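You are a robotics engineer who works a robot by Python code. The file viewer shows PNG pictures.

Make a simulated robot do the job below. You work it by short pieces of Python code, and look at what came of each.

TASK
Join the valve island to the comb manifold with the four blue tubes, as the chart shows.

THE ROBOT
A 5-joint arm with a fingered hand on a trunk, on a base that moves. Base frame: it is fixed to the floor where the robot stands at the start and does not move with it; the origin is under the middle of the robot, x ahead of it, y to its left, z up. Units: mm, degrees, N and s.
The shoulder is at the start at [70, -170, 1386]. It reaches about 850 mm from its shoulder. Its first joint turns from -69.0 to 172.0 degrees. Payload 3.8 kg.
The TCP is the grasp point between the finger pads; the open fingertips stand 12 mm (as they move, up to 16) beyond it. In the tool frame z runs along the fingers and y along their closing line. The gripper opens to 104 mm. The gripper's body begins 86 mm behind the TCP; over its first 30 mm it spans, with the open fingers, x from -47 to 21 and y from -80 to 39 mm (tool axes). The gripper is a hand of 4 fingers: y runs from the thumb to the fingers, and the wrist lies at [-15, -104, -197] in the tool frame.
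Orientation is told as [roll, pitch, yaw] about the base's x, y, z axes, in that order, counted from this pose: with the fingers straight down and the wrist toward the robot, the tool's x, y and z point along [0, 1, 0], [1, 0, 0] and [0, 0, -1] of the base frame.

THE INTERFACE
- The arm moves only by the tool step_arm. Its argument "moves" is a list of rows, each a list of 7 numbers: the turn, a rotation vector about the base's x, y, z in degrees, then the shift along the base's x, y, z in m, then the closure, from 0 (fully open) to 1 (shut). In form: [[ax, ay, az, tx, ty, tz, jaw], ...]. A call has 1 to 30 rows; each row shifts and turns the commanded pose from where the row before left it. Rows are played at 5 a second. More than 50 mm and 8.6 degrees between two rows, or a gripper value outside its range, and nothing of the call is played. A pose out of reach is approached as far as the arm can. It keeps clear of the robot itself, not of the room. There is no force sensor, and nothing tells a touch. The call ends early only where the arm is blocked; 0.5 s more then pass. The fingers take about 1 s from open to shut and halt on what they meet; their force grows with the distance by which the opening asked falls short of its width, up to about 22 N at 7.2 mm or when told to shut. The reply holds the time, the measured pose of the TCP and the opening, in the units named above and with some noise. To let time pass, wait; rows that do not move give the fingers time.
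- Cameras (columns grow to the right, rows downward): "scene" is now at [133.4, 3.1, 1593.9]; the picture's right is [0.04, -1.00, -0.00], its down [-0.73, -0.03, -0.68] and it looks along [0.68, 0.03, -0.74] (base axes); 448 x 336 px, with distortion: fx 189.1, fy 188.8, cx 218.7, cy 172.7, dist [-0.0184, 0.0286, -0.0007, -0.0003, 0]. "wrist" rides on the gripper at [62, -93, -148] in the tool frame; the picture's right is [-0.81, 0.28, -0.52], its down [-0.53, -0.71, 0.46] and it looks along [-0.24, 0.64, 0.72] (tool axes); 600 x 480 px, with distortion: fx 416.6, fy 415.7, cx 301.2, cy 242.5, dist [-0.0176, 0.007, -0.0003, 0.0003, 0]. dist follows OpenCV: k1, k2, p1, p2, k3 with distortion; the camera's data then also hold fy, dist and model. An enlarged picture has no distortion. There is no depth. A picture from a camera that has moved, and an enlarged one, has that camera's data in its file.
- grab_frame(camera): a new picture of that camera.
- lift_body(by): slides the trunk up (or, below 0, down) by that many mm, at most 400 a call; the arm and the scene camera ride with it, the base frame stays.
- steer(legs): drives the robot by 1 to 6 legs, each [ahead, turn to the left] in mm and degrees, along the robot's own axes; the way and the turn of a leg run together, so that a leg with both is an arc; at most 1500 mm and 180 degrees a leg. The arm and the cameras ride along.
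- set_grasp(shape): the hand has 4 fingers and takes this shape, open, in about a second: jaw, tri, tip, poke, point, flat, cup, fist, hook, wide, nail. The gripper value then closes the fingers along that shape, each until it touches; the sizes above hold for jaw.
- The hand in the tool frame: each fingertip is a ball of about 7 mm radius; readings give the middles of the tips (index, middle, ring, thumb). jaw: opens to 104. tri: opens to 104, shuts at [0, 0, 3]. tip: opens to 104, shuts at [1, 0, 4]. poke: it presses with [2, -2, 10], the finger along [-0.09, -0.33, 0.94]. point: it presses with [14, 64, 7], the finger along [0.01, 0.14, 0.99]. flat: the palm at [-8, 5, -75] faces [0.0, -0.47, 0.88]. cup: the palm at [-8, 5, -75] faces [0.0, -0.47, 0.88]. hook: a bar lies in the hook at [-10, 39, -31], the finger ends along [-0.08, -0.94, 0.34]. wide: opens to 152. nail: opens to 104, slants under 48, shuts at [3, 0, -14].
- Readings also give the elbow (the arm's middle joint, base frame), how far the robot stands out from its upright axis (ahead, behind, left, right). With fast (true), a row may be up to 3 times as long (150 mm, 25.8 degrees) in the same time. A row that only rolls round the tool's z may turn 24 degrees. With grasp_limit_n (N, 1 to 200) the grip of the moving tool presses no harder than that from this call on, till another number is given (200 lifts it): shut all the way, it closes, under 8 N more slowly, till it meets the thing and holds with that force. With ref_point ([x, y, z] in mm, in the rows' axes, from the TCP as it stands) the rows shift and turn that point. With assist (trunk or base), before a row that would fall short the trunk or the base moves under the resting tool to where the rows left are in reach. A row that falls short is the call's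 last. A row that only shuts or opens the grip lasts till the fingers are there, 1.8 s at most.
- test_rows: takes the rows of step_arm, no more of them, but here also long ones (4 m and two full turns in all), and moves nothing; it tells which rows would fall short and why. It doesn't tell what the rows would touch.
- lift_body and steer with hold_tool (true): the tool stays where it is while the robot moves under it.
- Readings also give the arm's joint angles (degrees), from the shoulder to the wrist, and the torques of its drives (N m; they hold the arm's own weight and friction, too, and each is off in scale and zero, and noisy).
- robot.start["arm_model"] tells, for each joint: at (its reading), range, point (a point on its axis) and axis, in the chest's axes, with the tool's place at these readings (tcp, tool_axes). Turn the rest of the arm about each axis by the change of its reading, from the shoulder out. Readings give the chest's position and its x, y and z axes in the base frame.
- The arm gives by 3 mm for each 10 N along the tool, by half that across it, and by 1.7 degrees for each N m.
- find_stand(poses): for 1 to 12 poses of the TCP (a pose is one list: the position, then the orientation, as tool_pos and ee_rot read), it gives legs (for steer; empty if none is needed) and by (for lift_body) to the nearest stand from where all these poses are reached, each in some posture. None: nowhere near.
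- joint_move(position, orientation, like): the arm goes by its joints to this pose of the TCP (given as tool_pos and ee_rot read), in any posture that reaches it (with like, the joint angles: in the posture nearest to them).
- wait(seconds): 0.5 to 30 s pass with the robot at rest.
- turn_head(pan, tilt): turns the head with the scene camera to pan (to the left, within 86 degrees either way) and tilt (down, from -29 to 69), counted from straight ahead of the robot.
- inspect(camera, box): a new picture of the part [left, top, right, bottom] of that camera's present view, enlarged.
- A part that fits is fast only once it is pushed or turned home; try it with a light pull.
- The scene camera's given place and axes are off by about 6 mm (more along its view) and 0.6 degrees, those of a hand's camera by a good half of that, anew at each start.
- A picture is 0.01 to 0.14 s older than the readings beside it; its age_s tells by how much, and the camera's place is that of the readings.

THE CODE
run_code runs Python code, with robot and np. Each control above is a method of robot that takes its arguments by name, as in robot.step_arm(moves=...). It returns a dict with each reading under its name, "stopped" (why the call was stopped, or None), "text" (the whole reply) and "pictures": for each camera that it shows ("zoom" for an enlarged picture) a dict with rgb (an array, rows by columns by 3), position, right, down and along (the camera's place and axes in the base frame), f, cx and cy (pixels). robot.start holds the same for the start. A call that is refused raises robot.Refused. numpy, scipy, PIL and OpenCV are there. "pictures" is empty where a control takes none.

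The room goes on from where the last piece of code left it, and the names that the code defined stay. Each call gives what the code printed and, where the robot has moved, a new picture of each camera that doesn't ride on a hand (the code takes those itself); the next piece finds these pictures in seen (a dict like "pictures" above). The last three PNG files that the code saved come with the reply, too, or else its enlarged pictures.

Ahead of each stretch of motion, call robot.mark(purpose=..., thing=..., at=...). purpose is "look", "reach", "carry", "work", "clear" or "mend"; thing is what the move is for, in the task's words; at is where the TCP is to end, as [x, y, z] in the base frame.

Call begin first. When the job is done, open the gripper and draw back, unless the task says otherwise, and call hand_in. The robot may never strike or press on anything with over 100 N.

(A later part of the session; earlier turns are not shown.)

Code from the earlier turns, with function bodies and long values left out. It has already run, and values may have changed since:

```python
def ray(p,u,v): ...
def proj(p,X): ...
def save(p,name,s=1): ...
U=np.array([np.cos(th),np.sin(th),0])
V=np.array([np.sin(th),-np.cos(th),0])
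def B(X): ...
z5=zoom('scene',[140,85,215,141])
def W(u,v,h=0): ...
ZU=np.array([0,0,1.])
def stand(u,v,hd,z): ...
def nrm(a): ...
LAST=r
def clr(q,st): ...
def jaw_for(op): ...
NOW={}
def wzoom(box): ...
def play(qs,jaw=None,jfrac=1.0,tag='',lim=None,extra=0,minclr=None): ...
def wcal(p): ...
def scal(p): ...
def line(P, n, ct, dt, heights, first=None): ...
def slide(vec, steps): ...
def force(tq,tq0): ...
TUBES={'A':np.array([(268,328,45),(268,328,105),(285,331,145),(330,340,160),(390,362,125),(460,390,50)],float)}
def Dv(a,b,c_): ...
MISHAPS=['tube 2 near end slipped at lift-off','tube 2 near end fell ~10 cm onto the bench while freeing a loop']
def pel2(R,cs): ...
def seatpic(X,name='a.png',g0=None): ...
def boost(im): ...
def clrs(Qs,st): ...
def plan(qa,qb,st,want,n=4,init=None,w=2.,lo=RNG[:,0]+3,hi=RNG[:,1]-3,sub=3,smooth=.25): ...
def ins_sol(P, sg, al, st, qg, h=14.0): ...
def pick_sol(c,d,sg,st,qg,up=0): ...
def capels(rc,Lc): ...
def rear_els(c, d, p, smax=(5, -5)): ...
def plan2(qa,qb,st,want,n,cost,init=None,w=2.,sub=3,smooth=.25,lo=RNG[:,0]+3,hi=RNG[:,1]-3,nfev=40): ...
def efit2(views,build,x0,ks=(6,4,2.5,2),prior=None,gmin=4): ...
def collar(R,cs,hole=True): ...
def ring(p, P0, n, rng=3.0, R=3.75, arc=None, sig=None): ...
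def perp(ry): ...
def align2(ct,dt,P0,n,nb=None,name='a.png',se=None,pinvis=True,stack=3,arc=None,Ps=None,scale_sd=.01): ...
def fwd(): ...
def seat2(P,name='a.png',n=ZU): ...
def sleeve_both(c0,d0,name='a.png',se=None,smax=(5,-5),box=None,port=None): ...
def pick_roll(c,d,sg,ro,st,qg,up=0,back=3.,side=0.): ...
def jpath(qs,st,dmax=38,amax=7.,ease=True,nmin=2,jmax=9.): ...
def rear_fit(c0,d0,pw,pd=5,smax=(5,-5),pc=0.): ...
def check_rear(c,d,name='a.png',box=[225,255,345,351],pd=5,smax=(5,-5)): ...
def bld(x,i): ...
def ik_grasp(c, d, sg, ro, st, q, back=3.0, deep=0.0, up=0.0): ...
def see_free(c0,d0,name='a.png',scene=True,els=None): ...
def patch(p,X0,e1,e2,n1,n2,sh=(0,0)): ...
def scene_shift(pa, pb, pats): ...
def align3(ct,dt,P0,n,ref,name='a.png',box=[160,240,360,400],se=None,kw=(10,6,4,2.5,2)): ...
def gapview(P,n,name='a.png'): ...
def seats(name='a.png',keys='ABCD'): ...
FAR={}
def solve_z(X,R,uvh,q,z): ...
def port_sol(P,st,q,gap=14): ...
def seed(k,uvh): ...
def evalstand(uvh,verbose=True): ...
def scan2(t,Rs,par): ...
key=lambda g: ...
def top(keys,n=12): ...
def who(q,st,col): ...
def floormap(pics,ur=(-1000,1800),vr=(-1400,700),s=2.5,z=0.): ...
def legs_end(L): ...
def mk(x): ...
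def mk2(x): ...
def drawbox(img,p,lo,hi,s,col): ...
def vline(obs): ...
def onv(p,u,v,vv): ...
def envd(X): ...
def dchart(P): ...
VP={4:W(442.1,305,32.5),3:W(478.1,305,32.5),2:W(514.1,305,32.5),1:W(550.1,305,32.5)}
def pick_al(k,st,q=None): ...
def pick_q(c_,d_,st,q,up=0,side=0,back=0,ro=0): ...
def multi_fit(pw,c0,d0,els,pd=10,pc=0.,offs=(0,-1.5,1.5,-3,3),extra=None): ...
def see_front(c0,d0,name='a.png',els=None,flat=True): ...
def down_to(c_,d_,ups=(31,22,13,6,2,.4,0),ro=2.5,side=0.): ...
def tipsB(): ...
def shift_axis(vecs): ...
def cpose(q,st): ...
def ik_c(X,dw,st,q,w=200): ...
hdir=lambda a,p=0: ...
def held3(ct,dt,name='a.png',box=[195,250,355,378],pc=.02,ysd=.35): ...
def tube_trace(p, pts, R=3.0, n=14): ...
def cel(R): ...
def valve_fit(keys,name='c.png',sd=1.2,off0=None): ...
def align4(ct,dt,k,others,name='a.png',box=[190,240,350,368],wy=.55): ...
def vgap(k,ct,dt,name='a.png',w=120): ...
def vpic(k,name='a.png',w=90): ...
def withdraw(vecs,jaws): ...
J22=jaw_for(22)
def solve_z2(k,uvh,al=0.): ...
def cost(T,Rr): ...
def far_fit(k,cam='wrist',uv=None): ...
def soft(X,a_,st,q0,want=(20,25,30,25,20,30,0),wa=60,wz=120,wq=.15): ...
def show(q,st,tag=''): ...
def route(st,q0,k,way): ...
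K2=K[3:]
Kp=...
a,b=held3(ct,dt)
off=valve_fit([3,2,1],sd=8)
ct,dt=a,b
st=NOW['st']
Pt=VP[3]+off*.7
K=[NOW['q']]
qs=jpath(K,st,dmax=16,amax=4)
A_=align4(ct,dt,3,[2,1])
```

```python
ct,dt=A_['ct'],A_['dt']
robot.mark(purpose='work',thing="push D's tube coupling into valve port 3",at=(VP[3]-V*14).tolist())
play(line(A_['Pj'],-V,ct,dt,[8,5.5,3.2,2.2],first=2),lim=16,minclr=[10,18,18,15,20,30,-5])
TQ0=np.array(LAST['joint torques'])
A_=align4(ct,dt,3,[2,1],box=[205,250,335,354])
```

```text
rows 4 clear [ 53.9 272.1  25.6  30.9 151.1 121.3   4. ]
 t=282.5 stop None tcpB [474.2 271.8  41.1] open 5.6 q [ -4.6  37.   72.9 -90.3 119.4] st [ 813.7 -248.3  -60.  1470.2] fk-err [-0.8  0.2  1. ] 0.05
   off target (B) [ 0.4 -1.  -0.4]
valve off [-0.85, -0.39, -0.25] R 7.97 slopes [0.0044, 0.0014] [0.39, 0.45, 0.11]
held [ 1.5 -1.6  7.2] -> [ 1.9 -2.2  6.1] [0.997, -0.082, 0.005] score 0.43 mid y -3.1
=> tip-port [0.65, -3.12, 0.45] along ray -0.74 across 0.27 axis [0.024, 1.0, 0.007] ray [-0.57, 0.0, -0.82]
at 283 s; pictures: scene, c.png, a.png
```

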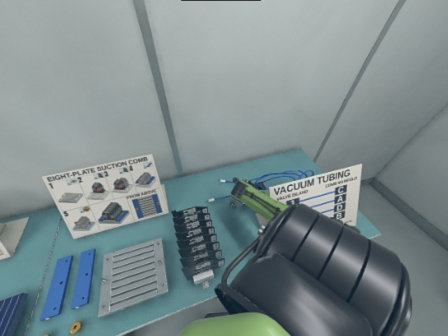

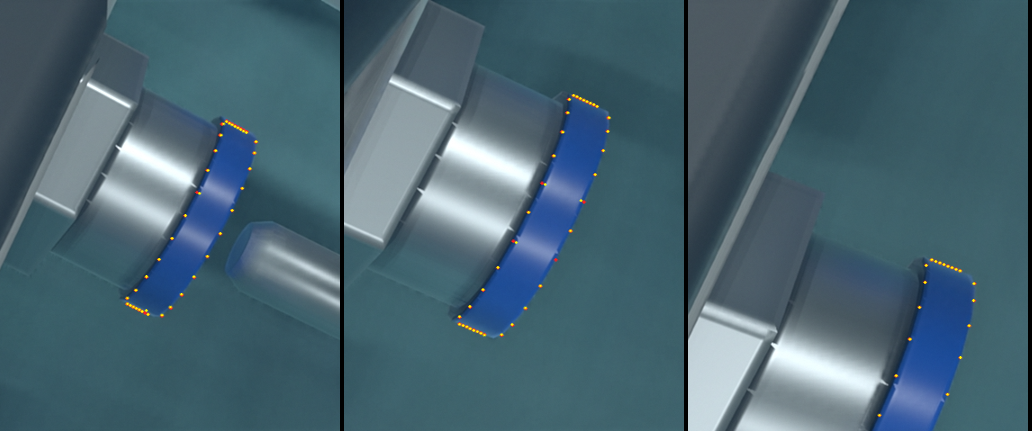

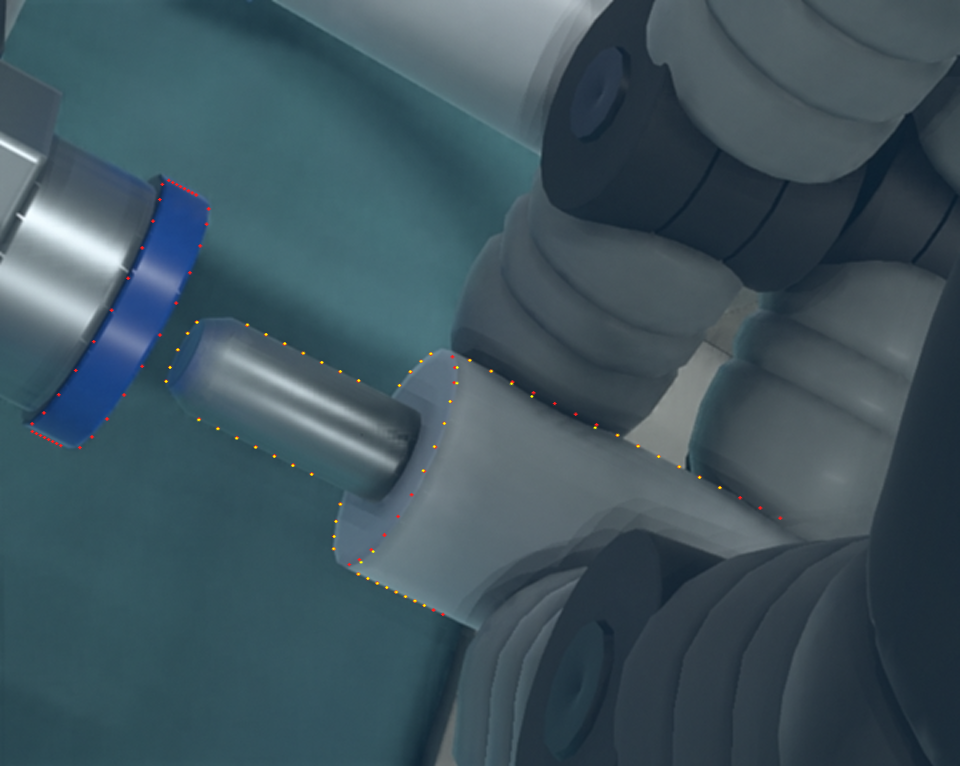

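```python
ct,dt=A_['ct'],nrm(A_['dt']+np.array([0,.005,.002])); Pj=A_['Pj']
play(line(Pj,-V,ct,dt,[2,.5,-1.5,-4],first=1),lim=16,minclr=[10,18,18,15,20,30,-5])
print('force',force(LAST['joint torques'],TQ0),LAST['fingertips'])
a,b,g=vgap(3,ct,dt)
```

```text
rows 4 clear [ 53.5 262.7  24.9  23.8 150.  121.5   4.1]
 t=283.7 stop None tcpB [474.6 278.9  41.9] open 5.6 q [ -2.5  36.8  70.5 -90.2 119. ] st [ 813.7 -248.9  -60.  1470.2] fk-err [-1.2  0.4  0.1] 0.17
   off target (B) [0.4 0.4 0.6]
force [ 0.1 -1.7 -0.2] [[8.8, 7.4, 5.1], [-7.2, 9.1, 3.8], [-25.3, -3.3, -66.2], [0.1, -14.5, 3.1]]
gap 10.91 face off [-0.43, -10.91, -0.81] axis [0.001, 1.0, 0.022] held [ 1.4 -1.4  7.2] score 0.38 [0.43]
at 284 s; pictures: scene, a.png
```

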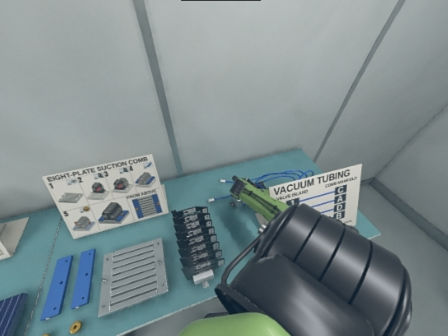

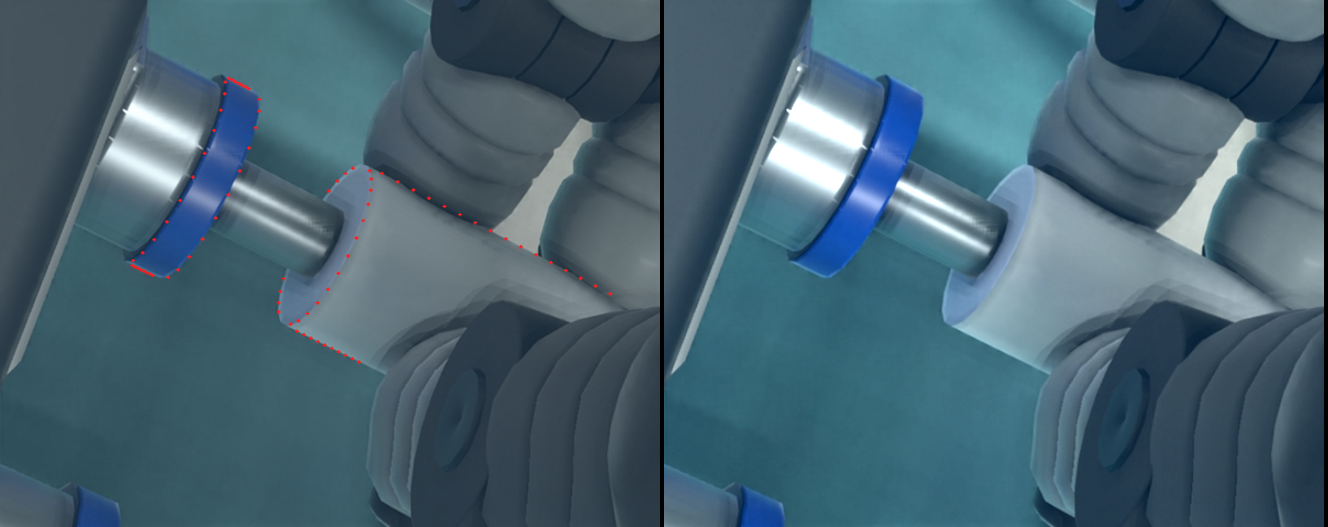

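```python
play(slide(V*9+U*.8,[.1,.35,.6,.85,1]),lim=200,minclr=[10,18,18,8,20,30,-5])
print('force',force(LAST['joint torques'],TQ0),LAST['fingertips'])
a,b,g=vgap(3,ct,dt)
```

```text
rows 5 clear [ 53.9 253.9  23.8  15.6 149.7 122.9   0.5]
 t=285.2 stop None tcpB [475.7 286.2  42.1] open 4.4 q [ -0.6  36.7  68.4 -89.6 117.8] st [ 815.  -249.7  -60.  1469.3] fk-err [ 0.2  0.8 -0.8] 0.12
   off target (B) [ 0.6 -0.8 -0.3]
force [ 0.4 -3.8  0.4] [[3.2, 7.9, 4.3], [-12.1, 7.9, 3.8], [-25.3, -3.3, -66.2], [-3.1, -12.8, 3.5]]
gap 5.70 face off [0.56, -5.7, -0.49] axis [-0.057, 0.998, 0.034] held [-2.3 -2.4  7. ] score 0.32 [0.46]
at 285 s; pictures: scene, a.png
```

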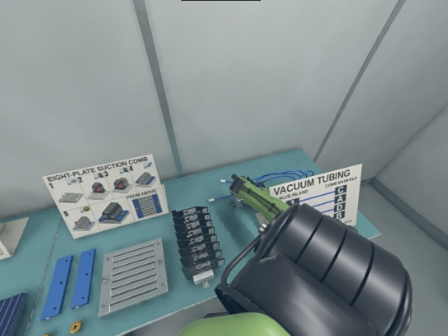

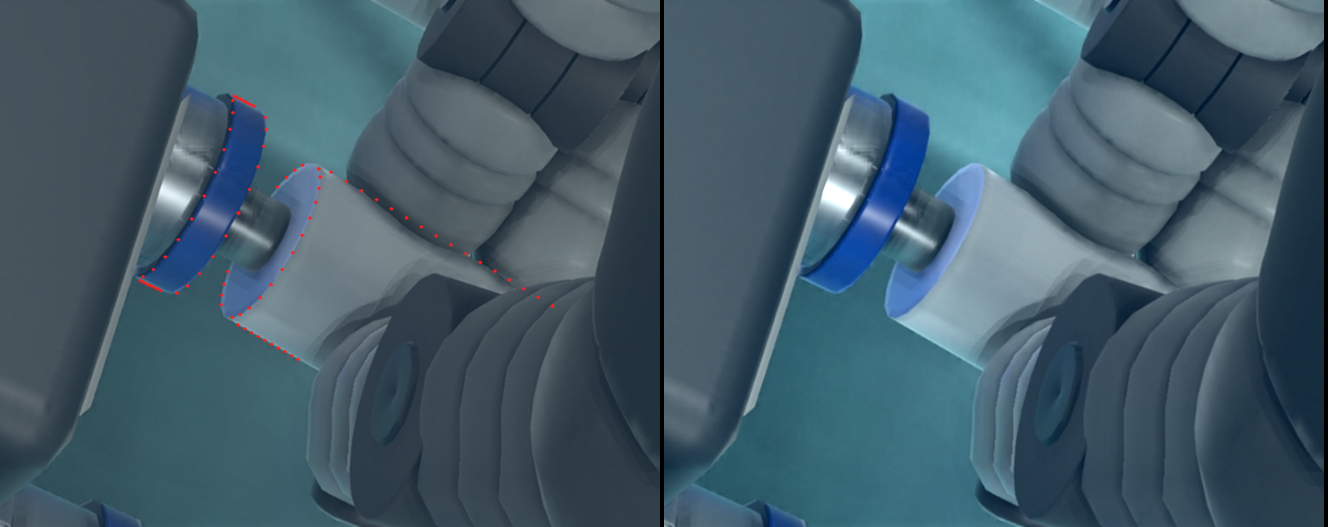

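```python
play(slide(V*8.5-U*.9+ZU*.5,[.15,.4,.65,.88,1]),lim=200,minclr=[10,18,18,3,20,30,-8])
print('force',force(LAST['joint torques'],TQ0),LAST['fingertips'])
vpic(3)
save(NOW['w']['rgb'],'b.png',1.5)
```

```text
rows 5 clear [ 53.7 245.7  23.2   8.7 148.6 123.4  -5.3]
 t=286.8 stop None tcpB [474.1 291.6  42.5] open 3.2 q [  0.6  36.8  66.7 -88.6 116.9] st [ 815.  -250.9  -60.  1470.3] fk-err [ 0.1  1.  -0.3] 0.13
   off target (B) [-0.7 -3.3  0. ]
force [ 0.6 -8.9  1.6] [[6.4, 7.1, 3.8], [-10.2, 7.7, 3.8], [-25.3, -3.3, -66.2], [-2.5, -12.9, 2.5]]
at 287 s; pictures: scene, a.png, b.png
```

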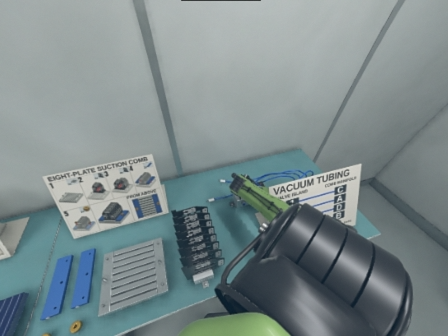

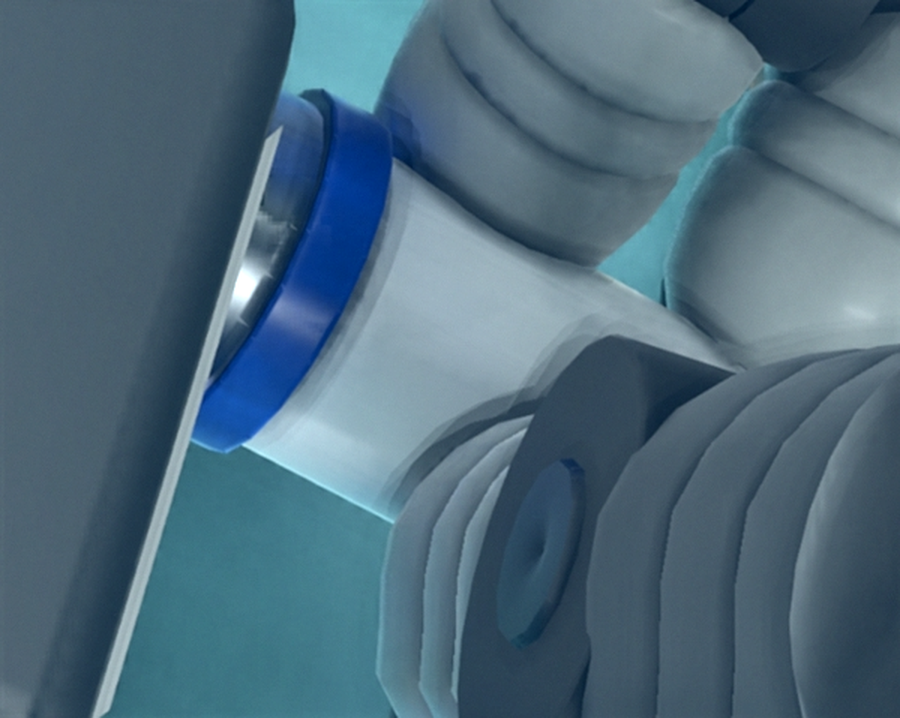

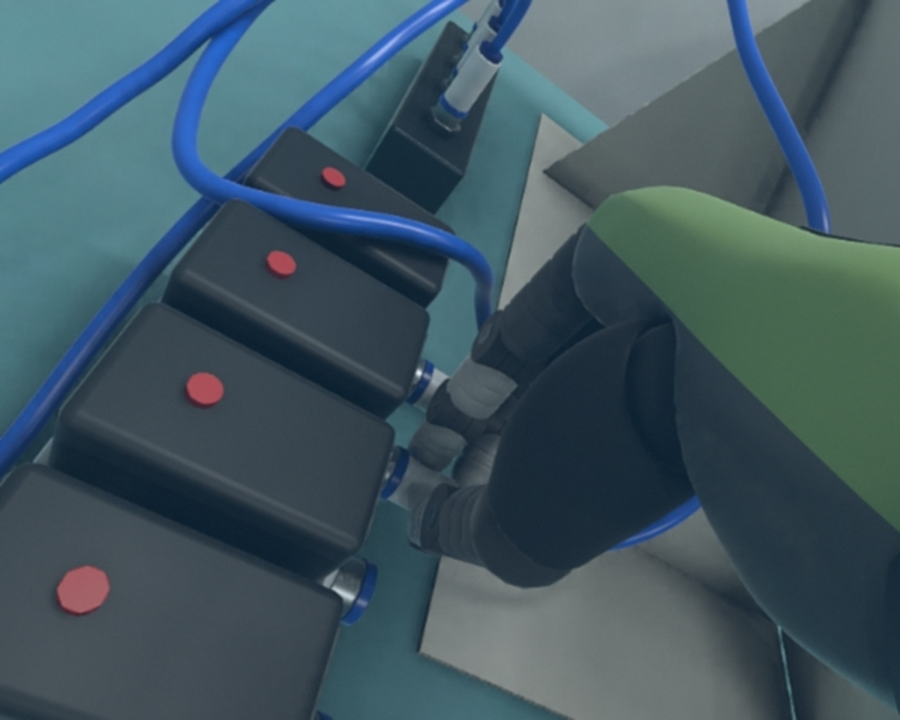

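```python
play(slide(V*3.0,[.4,.8,1]),lim=200,minclr=[10,18,18,3,20,30,-8])
print('force',force(LAST['joint torques'],TQ0),LAST['fingertips'])
vpic(3)
```

```text
rows 3 clear [ 54.  246.4  22.8   9.1 147.8 126.1  -5.5]
 t=287.6 stop None tcpB [473.5 293.5  42.9] open 3.9 q [  1.5  36.7  65.6 -88.6 116.3] st [ 815.2 -252.4  -60.  1469.3] fk-err [ 0.3  2.5 -2. ] 0.23
   off target (B) [-0.1 -1.9 -0.3]
force [ -0.5 -12.9   5. ] [[6.4, 7.1, 3.8], [-11.1, 7.3, 3.4], [-25.3, -3.3, -66.2], [-3.9, -13.1, 2.8]]
at 288 s; pictures: scene, a.png
```

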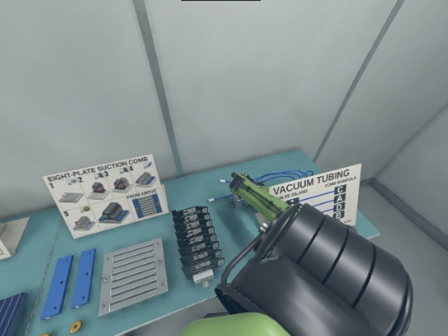

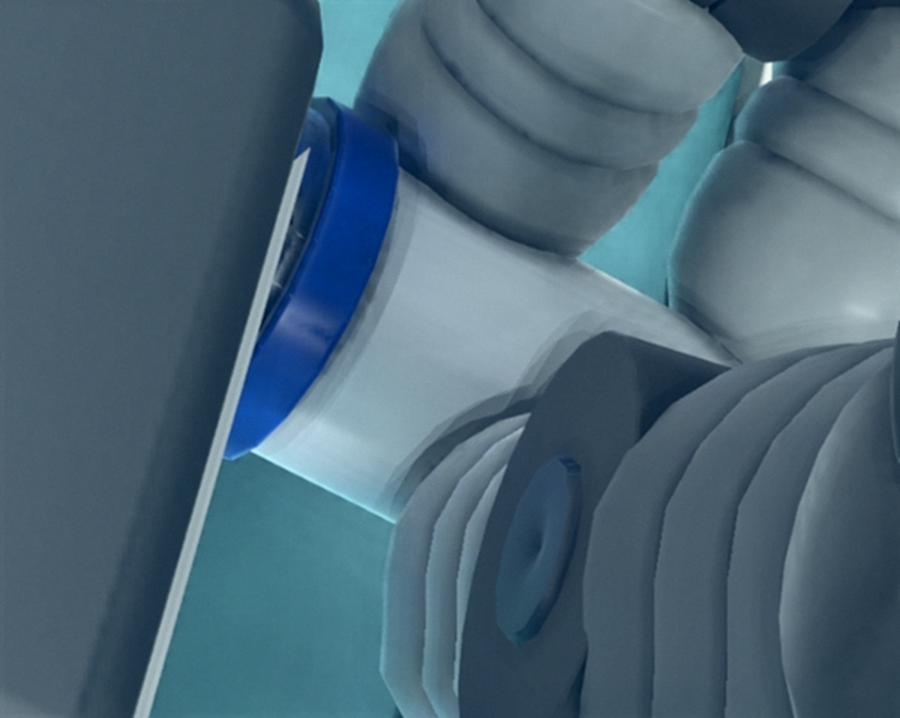

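```python
play(slide(-V*13.0+U*.3,[.2,.45,.7,.9,1]),lim=200,minclr=[10,18,18,3,20,30,-8])
print('force',force(LAST['joint torques'],TQ0),LAST['fingertips'])
vpic(3)
```

```text
rows 5 clear [ 53.8 249.5  23.5  12.3 148.2 123.   -2.5]
 t=288.8 stop None tcpB [475.7 290.   42.7] open 3.7 q [ -0.8  37.   68.9 -89.4 117.9] st [ 815.4 -247.4  -60.  1470. ] fk-err [ 0.8 -0.3  1.8] 0.11
   off target (B) [ 1.3 10.3  1.1]
force [-2.1  3.6  0.7] [[6.9, 7.5, 5.5], [-11.0, 6.6, 3.0], [-25.3, -3.3, -66.2], [-1.2, -12.6, 2.7]]
at 289 s; pictures: scene, a.png
```

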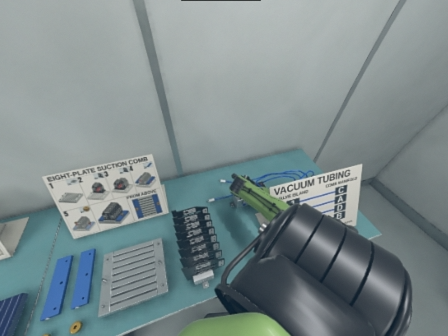

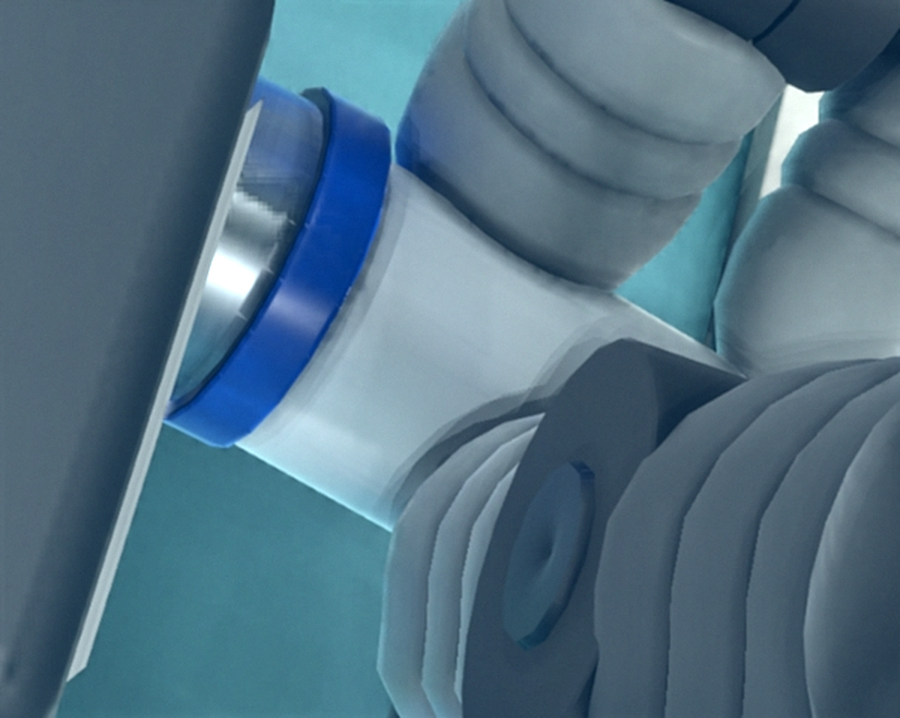

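```python
play(slide(-V*1.6,[.6,1]),lim=200,minclr=[10,18,18,3,20,30,-8])
print('force',force(LAST['joint torques'],TQ0),LAST['fingertips'])
vpic(3)
```

```text
rows 2 clear [ 54.9 253.1  24.5  14.6 150.5 123.6  -0. ]
 t=289.7 stop None tcpB [475.2 286.4  46.1] open 4.7 q [ -1.2  37.   69.7 -90.  118.3] st [ 814.9 -250.3  -60.  1471. ] fk-err [0.5 1.2 0.6] 0.25
   off target (B) [ 0.1 -2.8  3.3]
force [-2.   0.8  7.7] [[8.5, 3.4, 2.8], [-8.5, 6.7, 2.6], [-24.6, -4.8, -63.1], [0.8, -6.3, 1.0]]
at 290 s; pictures: scene, a.png
```

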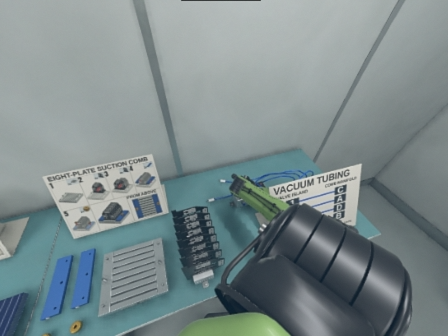

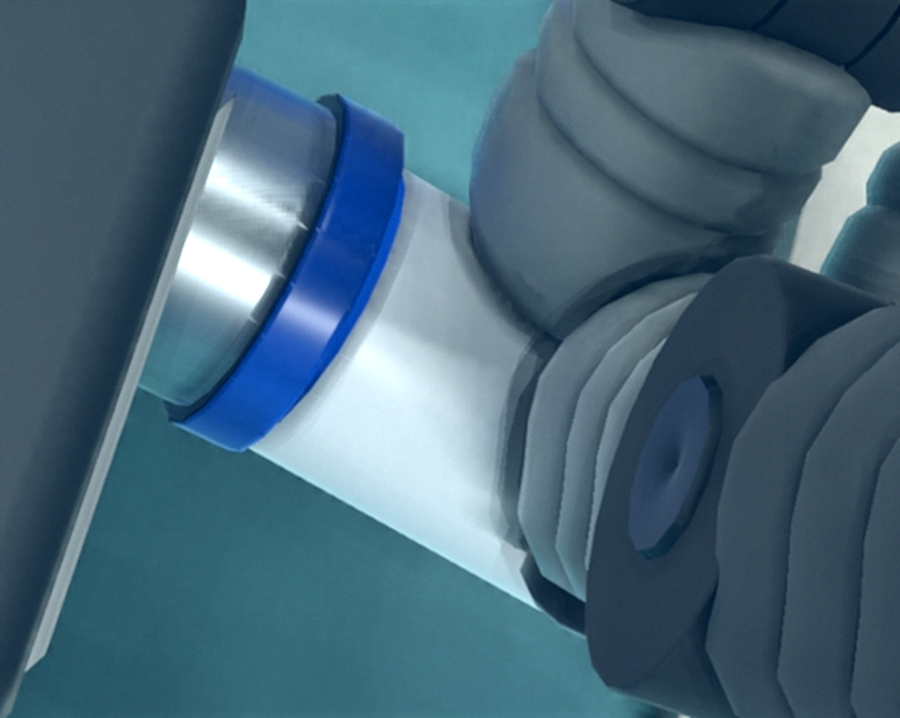

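```python
MISHAPS.append('fingertips slid up off the port-3 sleeve at the end of the pull test; coupling stayed seated')
robot.mark(purpose='clear',thing="tube coupling in valve port 3",at=W(497,284,145).tolist())
withdraw([ZU*2.5,ZU*7+U*.5,ZU*16+U*2-V*1,ZU*34+U*6-V*3,ZU*58+U*12-V*3,ZU*80+U*17-V*3,ZU*94+U*21-V*3,ZU*98+U*22-V*3],[jaw_for(8),jaw_for(15)]+[J22]*2+[jaw_for(27)]*4)
save(NOW['w']['rgb'],'b.png',1.5)
u_,v_=proj(wcal(NOW['w']),(VP[3]+VP[4])/2-V*8); g=wzoom([int(u_-60),int(v_-48),int(u_+60),int(v_+48)]); save(g['rgb'],'a.png',1.5)
```

```text
rows 8 clear [ 60.8 256.5  26.2  20.3 153.2 126.1   4.1]
 t=291.8 stop None tcpB [498.5 282.8 141.2] open 26.6 q [  -3.5   41.5   90.  -111.5  117.7] st [ 814.2 -248.1  -60.  1471.3] fk-err [-0.4  0.1  1. ] 0.08
   off target (B) [-0.1 -0.4 -3.3]
at 292 s; pictures: scene, b.png, a.png
```

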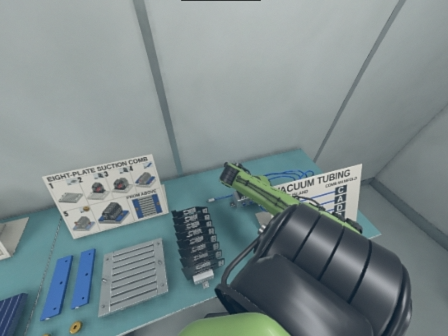

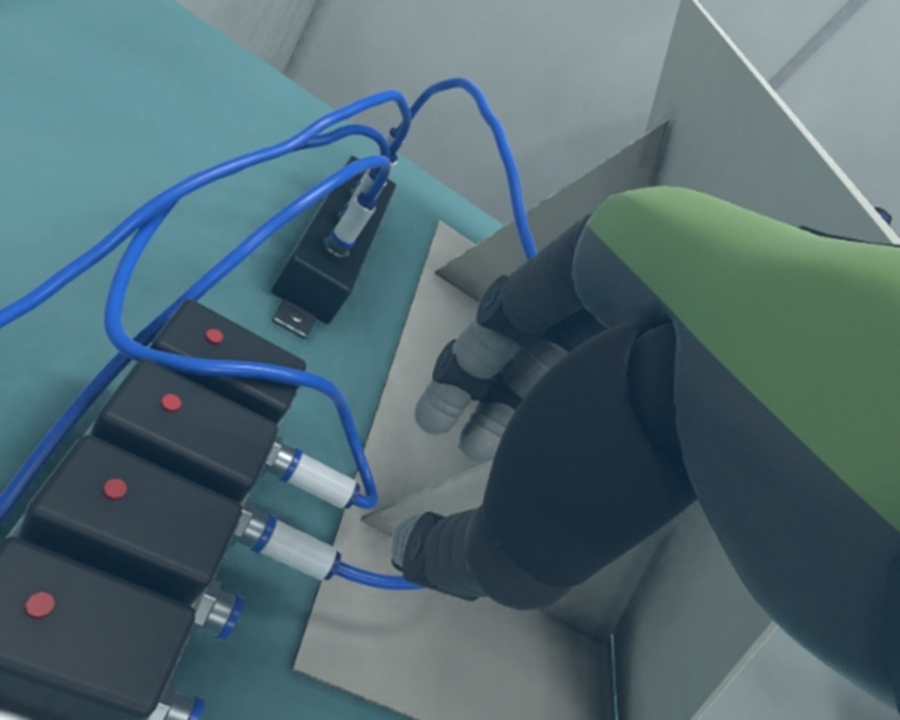

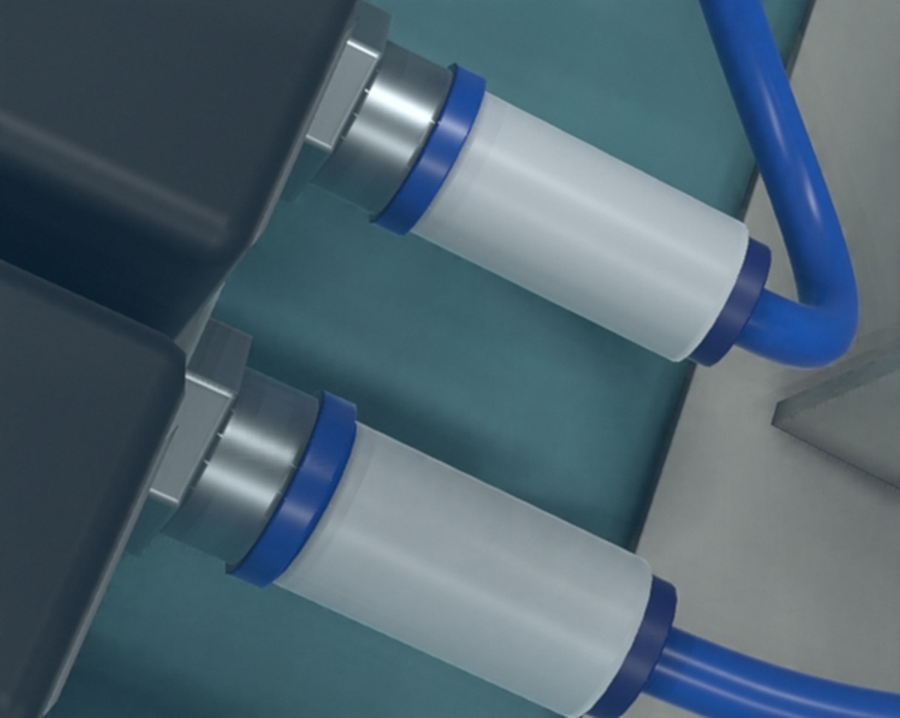

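```python
TUBES['D']=np.array([[160,328,45],[160,328,105],[175,310,135],[240,275,120],[340,250,85],[425,235,55],[465,240,35],[476,275,35.]])
s=robot.inspect(camera='scene',box=[190,160,290,235]); save(s['pictures']['zoom']['rgb'],'b.png',2)
print({k:(B(v[0]),np.degrees(np.arctan2(v[1]@V,v[1]@U)).round(1)) for k,v in FAR.items()})
cA,dA=FAR['A']
for hd in (-60,-66,-70,-75,-80):
    for z in (1380,1420,1470,1500):
        s2=stand(814.2,-248.3,hd,z); q,e,al=pick_q(cA,dA,s2,[25,15,50,-40,15],ro=2); print(hd,z,q.round(0),'%.2f al %.1f'%(e,al),clr(q,s2).round(0))
for hd in (-58,-62,-66,-70,-74):
    for z in (1430,1470,1500):
        s2=stand(814.2,-248.3,hd,z); q,e,al=port_sol(VP[2],s2,np.array([-5,40,80,-90,115.]),gap=10); q2,e2,al2=port_sol(VP[2],s2,q,gap=-16); print(hd,z,q.round(0),'%.2f al %.1f'%(e,al),clr(q,s2).round(0),clr(q2,s2).round(0))
```

```text
{'A': (array([685. , 403.7,  -2.7]), np.float64(0.4)), 'B': (array([551.1, 445. ,  -2.7]), np.float64(29.7)), 'C': (array([587.2, 507.2,  -2.7]), np.float64(27.5)), 'D': (array([523.6, 562.8,  -2.7]), np.float64(30.5))}
-60 1380 [  6.  29.  82. -59.  31.] 0.00 al -10.4 [ 13. 181.  82.  79. 367. -20. 130.]
-60 1420 [  7.  27.  73. -50.  32.] 0.00 al -8.1 [ 13. 181.  92.  77. 365. -17. 128.]
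-60 1470 [ 10.  24.  59. -38.  31.] 0.00 al -5.5 [ 14. 181. 101.  74. 361. -13. 126.]
-60 1500 [ 13.  23.  48. -29.  30.] 0.00 al -4.2 [ 14. 181. 108.  72. 359. -12. 125.]
-66 1380 [ 12.  22.  79. -58.  24.] 0.00 al -7.3 [ 13. 181.  90.  76. 364. -16. 128.]
-66 1420 [ 12.  21.  70. -49.  24.] 0.00 al -5.7 [ 14. 181.  97.  74. 361. -14. 126.]
-66 1470 [ 16.  19.  55. -36.  24.] 0.00 al -3.8 [ 14. 181. 104.  71. 358. -11. 124.]
-66 1500 [ 19.  18.  43. -27.  23.] 0.00 al -2.9 [ 14. 181. 110.  69. 357. -10. 123.]
-70 1380 [ 15.  18.  76. -56.  20.] 0.00 al -5.5 [ 14. 181.  95.  74. 361. -13. 126.]
-70 1420 [ 16.  17.  67. -48.  20.] 0.00 al -4.2 [ 14. 181.  99.  72. 359. -12. 125.]
-70 1470 [ 19.  15.  52. -35.  19.] 0.00 al -2.8 [ 14. 181. 106.  69. 357. -10. 123.]
-70 1500 [ 23.  15.  38. -25.  18.] 0.00 al -2.0 [ 14. 181. 111.  68. 355.  -9. 123.]
-75 1380 [ 19.  13.  73. -55.  14.] 0.00 al -3.3 [ 14. 181.  99.  70. 358. -11. 124.]
-75 1420 [ 20.  12.  63. -46.  14.] 0.00 al -2.4 [ 14. 181. 102.  68. 356. -10. 123.]
-75 1470 [ 24.  11.  47. -33.  14.] 0.00 al -1.4 [ 14. 181. 107.  67. 354.  -8. 122.]
-75 1500 [ 29.  10.  31. -22.  13.] 0.00 al -0.9 [ 14. 181. 110.  66. 353.  -8. 122.]
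-80 1380 [ 22.   8.  69. -53.  10.] 0.00 al -1.3 [ 14. 181. 100.  66. 354.  -8. 122.]
-80 1420 [ 23.   7.  59. -44.  10.] 0.00 al -0.8 [ 14. 181. 103.  65. 353.  -7. 121.]
-80 1470 [ 28.   7.  40. -30.   9.] 0.00 al -0.2 [ 14. 181. 106.  64. 352.  -6. 121.]
-80 1500 [ 40.   6.  11. -12.   8.] 0.40 al 0.2 [ 14. 181. 110.  64. 351.  -5. 121.]
-58 1430 [  -9.   38.   86. -101.  120.] 0.00 al -7.6 [ 52. 282.  52.  39. 190.  85.   7.] [ 52. 256.  47.  13. 186.  89.   7.]
-58 1470 [ -7.  36.  78. -93. 119.] 0.00 al -4.5 [ 51. 282.  53.  39. 188.  97.   6.] [ 51. 256.  48.  14. 184. 101.   5.]
-58 1500 [ -5.  34.  71. -86. 119.] 0.00 al -2.2 [ 50. 282.  53.  39. 186. 106.   5.] [ 50. 256.  49.  14. 182. 109.   4.]
-62 1430 [  -5.   36.   86. -100.  115.] 0.00 al -3.3 [ 50. 282.  45.  39. 187. 102.   5.] [ 50. 256.  40.  14. 183. 105.   5.]
-62 1470 [ -4.  34.  78. -92. 115.] 0.00 al -0.6 [ 49. 282.  47.  39. 184. 112.   4.] [ 49. 256.  40.  15. 181. 116.   3.]
-62 1500 [ -2.  32.  71. -85. 114.] 0.00 al 1.5 [ 48. 282.  44.  40. 183. 120.   3.] [ 48. 256.  41.  15. 179. 123.   2.]
-66 1430 [ -1.  34.  86. -98. 110.] 0.00 al 0.8 [ 49. 282.  39.  40. 183. 117.   3.] [ 48. 256.  32.  15. 179. 121.   3.]
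-66 1470 [ -0.  31.  77. -90. 110.] 0.00 al 3.3 [ 47. 282.  37.  40. 182. 126.   2.] [ 47. 256.  33.  16. 178. 130.   1.]
-66 1500 [  2.  30.  70. -84. 110.] 0.00 al 5.1 [ 47. 282.  33.  40. 180. 133.   1.] [ 46. 256.  34.  16. 176. 137.   1.]
-70 1430 [  3.  31.  85. -97. 106.] 0.00 al 4.8 [ 47. 282.  31.  40. 181. 132.   1.] [ 46. 256.  25.  16. 176. 136.   1.]
-70 1470 [  4.  29.  76. -89. 106.] 0.00 al 7.0 [ 46. 282.  26.  40. 179. 140.   0.] [ 45. 256.  26.  16. 175. 144.  -0.]
-70 1500 [  5.  27.  69. -83. 105.] 0.00 al 8.6 [ 45. 282.  23.  41. 178. 146.  -0.] [ 44. 256.  25.  15. 174. 150.  -1.]
-74 1430 [  6.  28.  83. -96. 101.] 0.00 al 8.7 [ 45. 282.  20.  41. 178. 146.  -0.] [ 44. 256.  18.  15. 174. 150.  -1.]
-74 1470 [  7.  26.  75. -88. 101.] 0.00 al 10.6 [ 44. 282.  16.  41. 177. 153.  -1.] [ 43. 256.  16.  15. 173. 157.  -2.]
-74 1500 [  9.  25.  67. -82. 101.] 0.00 al 12.0 [ 43. 282.  14.  41. 176. 158.  -2.] [ 43. 256.  15.  15. 172. 162.  -2.]
at 292 s; pictures: b.png
```

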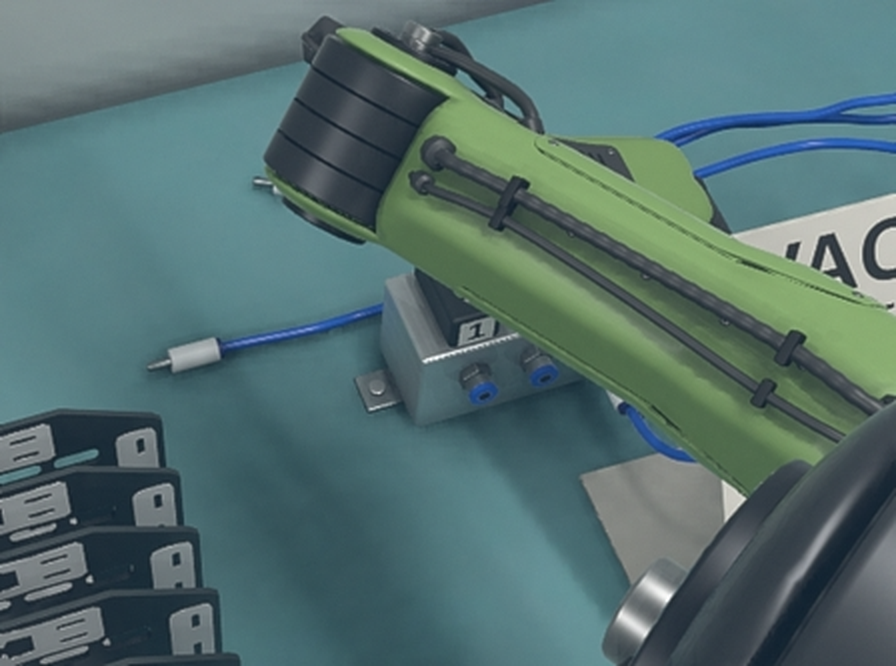

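```python
for n in ['HP','HAND','HR','HPT']:
    if n in globals(): print(n,np.round(globals()[n],0).tolist())
s=robot.inspect(camera='scene',box=[160,190,260,290]); SZ=s['pictures']['zoom']; save(SZ['rgb'],'b.png',2); print(SZ['rgb'].shape)
im=far_fit('A',cam='scene'); save(im,'a.png',1.5)
```

```text
HP [[62.0, -93.0, -152.0, 19.0], [40.0, -85.0, -155.0, 14.0], [-15.0, -104.0, -197.0, 46.0], [-15.0, -72.0, -153.0, 37.0], [-13.0, -45.0, -120.0, 31.0], [0.0, -10.0, -100.0, 21.0], [-28.0, -10.0, -100.0, 20.0], [-34.0, 24.0, -75.0, 14.0], [8.0, 24.0, -75.0, 14.0], [3.0, -33.0, -62.0, 18.0], [3.0, -26.0, -88.0, 19.0], [0.0, -36.0, -45.0, 12.0], [0.0, -24.0, -18.0, 9.0], [-28.0, 28.0, -44.0, 10.0], [-27.0, 10.0, -39.0, 9.0], [6.0, 35.0, -33.0, 9.0], [-11.0, 35.0, -33.0, 9.0], [6.0, 31.0, -78.0, 10.0], [6.0, 26.0, -8.0, 8.0], [-11.0, 26.0, -8.0, 8.0]]
(333, 448, 3)
A scene [687.5 404.3  -2.7] heading 2.5 0.49 was [685.  403.7  -2.7]
at 292 s; pictures: b.png, a.png
```

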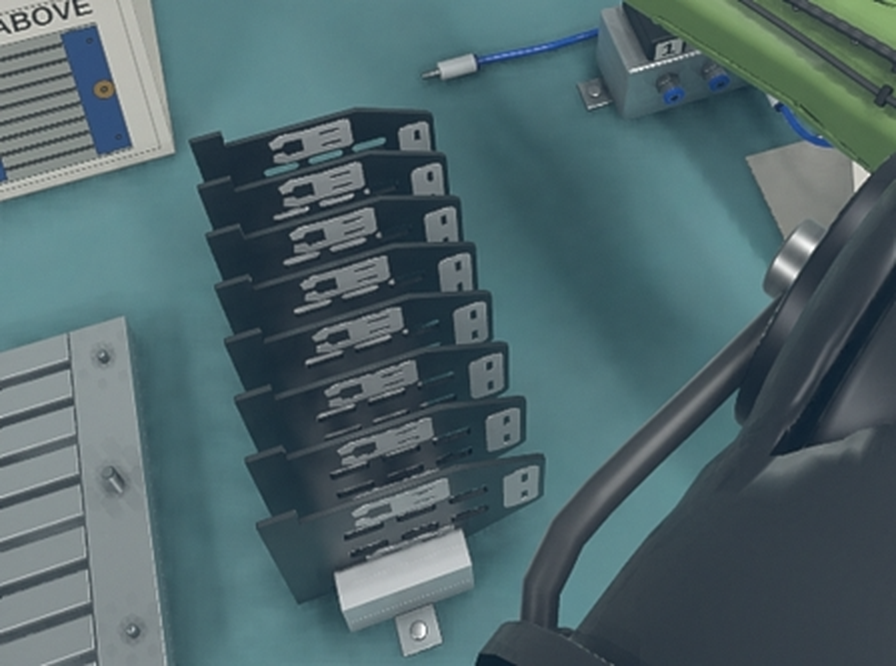

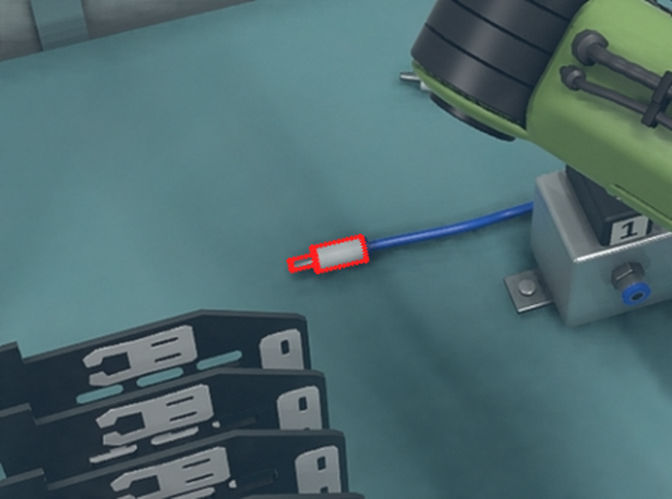

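```python
def walk(o,name,dep=0):
    if isinstance(o,dict):
        if 'rgb' in o and 'position' in o:
            X=W(760,300,120); dd=X-np.array(o['position']); 
            if dd@np.array(o['along'])>0:
                p_={k:(np.array(v) if k in('position','right','down','along') else v) for k,v in o.items()}
                u,v=proj(p_,X); h,w=o['rgb'].shape[:2]
                if 0<u<w and 0<v<h: print(name,B(p_['position']).round(0),'f %.0f'%o['f'],(round(u),round(v)),(w,h))
        elif dep<3:
            for k,v in o.items(): walk(v,name+'[%r]'%k,dep+1)
    elif isinstance(o,(list,tuple)) and dep<3 and len(o)<50:
        for i,v in enumerate(o): walk(v,name+'[%d]'%i,dep+1)
for n,o in list(globals().items()):
    if not n.startswith('__'): 
        try: walk(o,n)
        except Exception as e: pass
walk(robot.start,'start')
```

```text
seen['scene'] [ 814. -126.  816.] f 189 (200, 208) (448, 336)
S0 [-277.    6.  734.] f 189 (186, 114) (448, 336)
z4 [-277.    6.  734.] f 482 (189, 23) (448, 333)
z5 [-277.    6.  734.] f 1120 (277, 173) (448, 333)
s['pictures']['zoom'] [ 814. -126.  816.] f 626 (190, 61) (448, 333)
S1 [-200.  126.  733.] f 189 (179, 122) (448, 336)
S2 [-200.  126.  733.] f 189 (179, 122) (448, 336)
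S [ 817. -125.  784.] f 189 (202, 204) (448, 336)
p0 [-276.    5.  732.] f 189 (187, 114) (448, 336)
p_ [ 817. -125.  784.] f 1140 (84, 332) (448, 333)
SZ [ 814. -126.  816.] f 626 (190, 61) (448, 333)
start['pictures']['scene'] [-277.    6.  734.] f 189 (186, 114) (448, 336)
at 292 s; pictures: none, as the robot has not moved
```

```python
save(z5['rgb'],'a.png',2.5)
s=robot.inspect(camera='scene',box=[176,196,226,233]); SZ2=s['pictures']['zoom']; save(SZ2['rgb'],'b.png',2.5)
for X in [(728,308,120),(750,308,140),(785,308,156),(900,308,156),(728,70,120)]:
    print(X,(proj(z5,W(*X))*2.5).round(),(proj(scal(SZ2),W(*X))*2.5).round())
```

```text
(728, 308, 120) [737. 465.] [708. 190.]
(750, 308, 140) [713. 396.] [590. 164.]
(785, 308, 156) [679. 322.] [398. 167.]
(900, 308, 156) [590. 205.] [-237.  342.]
(728, 70, 120) [156. 612.] [1126. 1432.]
at 292 s; pictures: a.png, b.png
```

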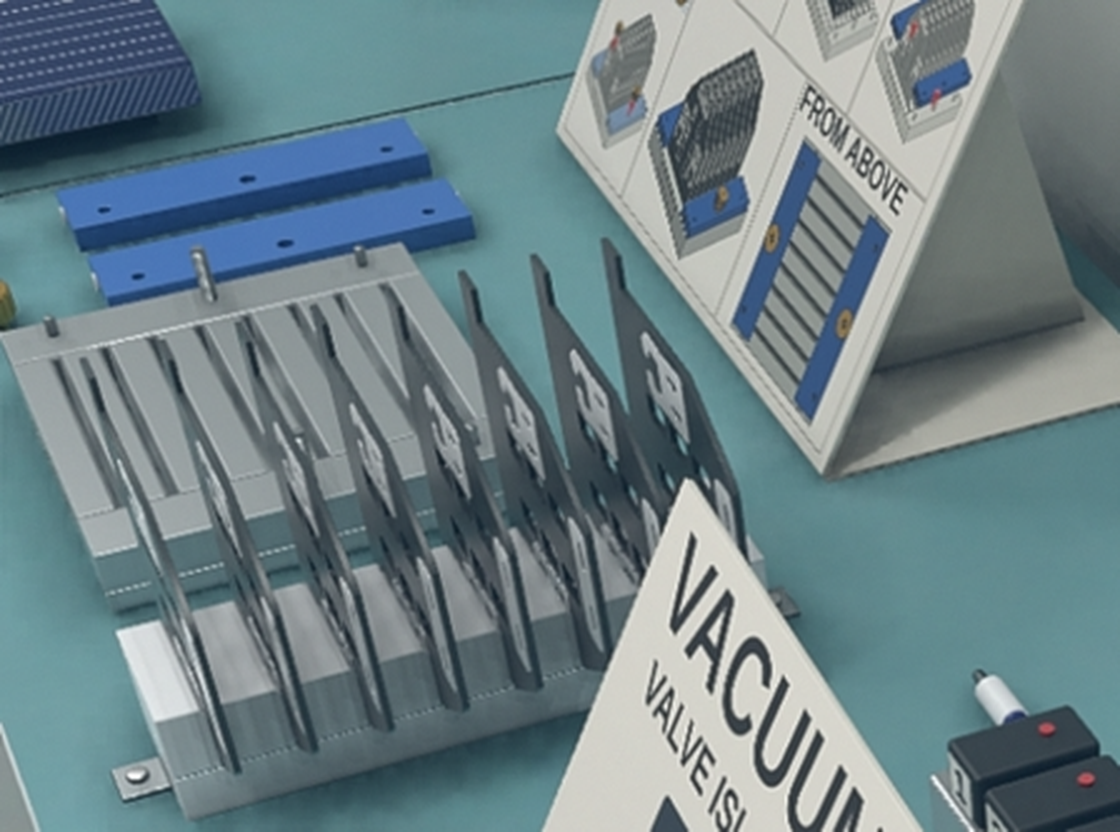

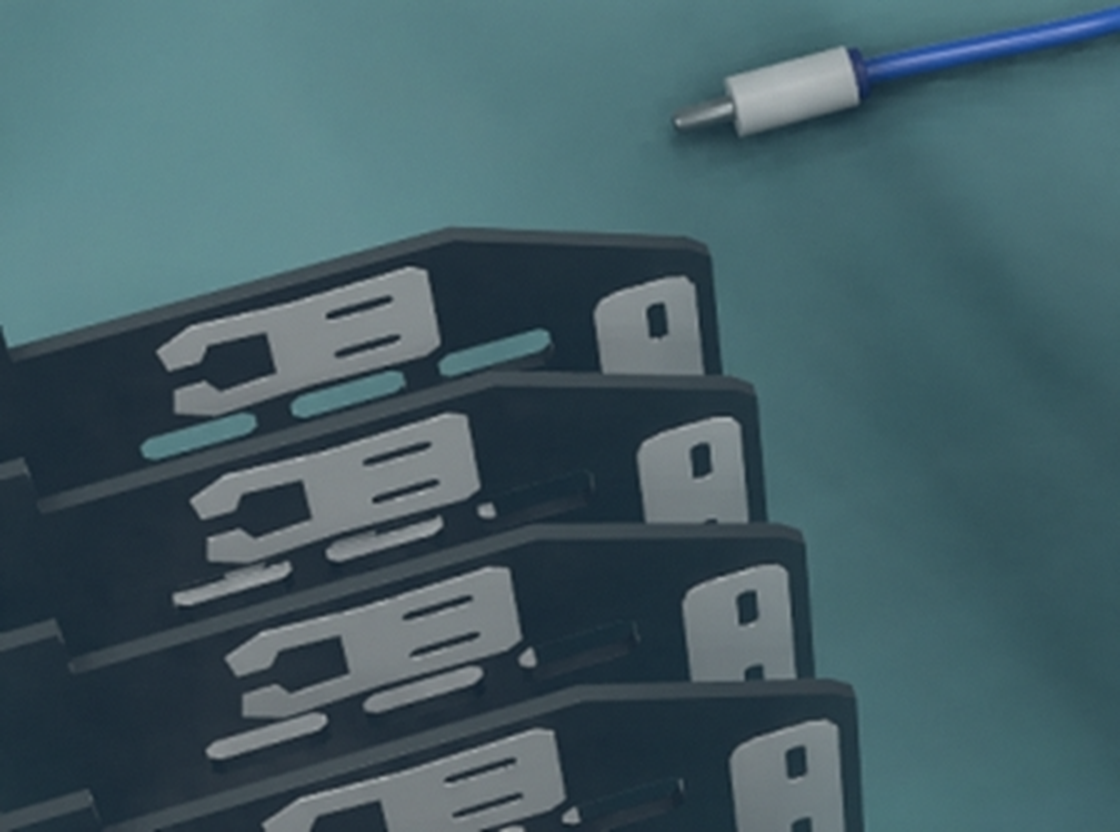

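```python
def tri2(obs):
    A_m=np.zeros((3,3)); b_m=np.zeros(3); rs=[]
    for p_,u,v in obs:
        o,dd=ray(p_,u,v); dd=nrm(dd); Pm=np.eye(3)-np.outer(dd,dd); A_m+=Pm; b_m+=Pm@o; rs.append((o,Pm))
    X=np.linalg.solve(A_m,b_m); return X,[round(float(np.linalg.norm(Pm@(X-o))),1) for o,Pm in rs]
for nm,o1,o2,P2,s2_ in [('kink',(685,365),(455,232),SZ2,2.5),('corner',(733,470),(700,242),SZ2,2.5),('tab',(606,240),(192,138),SZ,2),('pin',(980,672),(675,123),SZ2,2.5),('front screw',(136,775),(418,630),SZ,2)]:
    for zz in (z5,scal(z5)):
        X,e=tri2([(zz,(o1[0]+.5)/2.5-.5,(o1[1]+.5)/2.5-.5),(scal(P2),(o2[0]+.5)/s2_-.5,(o2[1]+.5)/s2_-.5)]); print(nm,B(X),e)
q,e,al=pick_q(*FAR['A'],stand(814.2,-248.3,-70,1470),[25,15,50,-40,15],ro=2); print(who(q,stand(814.2,-248.3,-70,1470),5))
```

```text
kink [777.6 304.1 139.9] [2.0, 2.0]
kink [777.5 302.8 139.1] [0.5, 0.5]
corner [732.1 304.5 114.5] [3.1, 3.1]
corner [732.  302.9 113.8] [1.4, 1.4]
tab [878.1 306.8 150.3] [0.1, 0.1]
tab [878.  305.6 149.4] [1.3, 1.3]
pin [715.1 404.3  -2.5] [0.2, 0.2]
pin [715.  402.2  -3.4] [2.0, 2.0]
front screw [818.4  46.3  -9.4] [0.7, 0.7]
front screw [818.2  44.6  -8.3] [0.8, 0.8]
[(0, -8, [754.0, 309.0, 151.0]), (1, 11, [732.0, 316.0, 155.0]), (3, 28, [676.0, 326.0, 154.0])]
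at 292 s; pictures: none, as the robot has not moved
```

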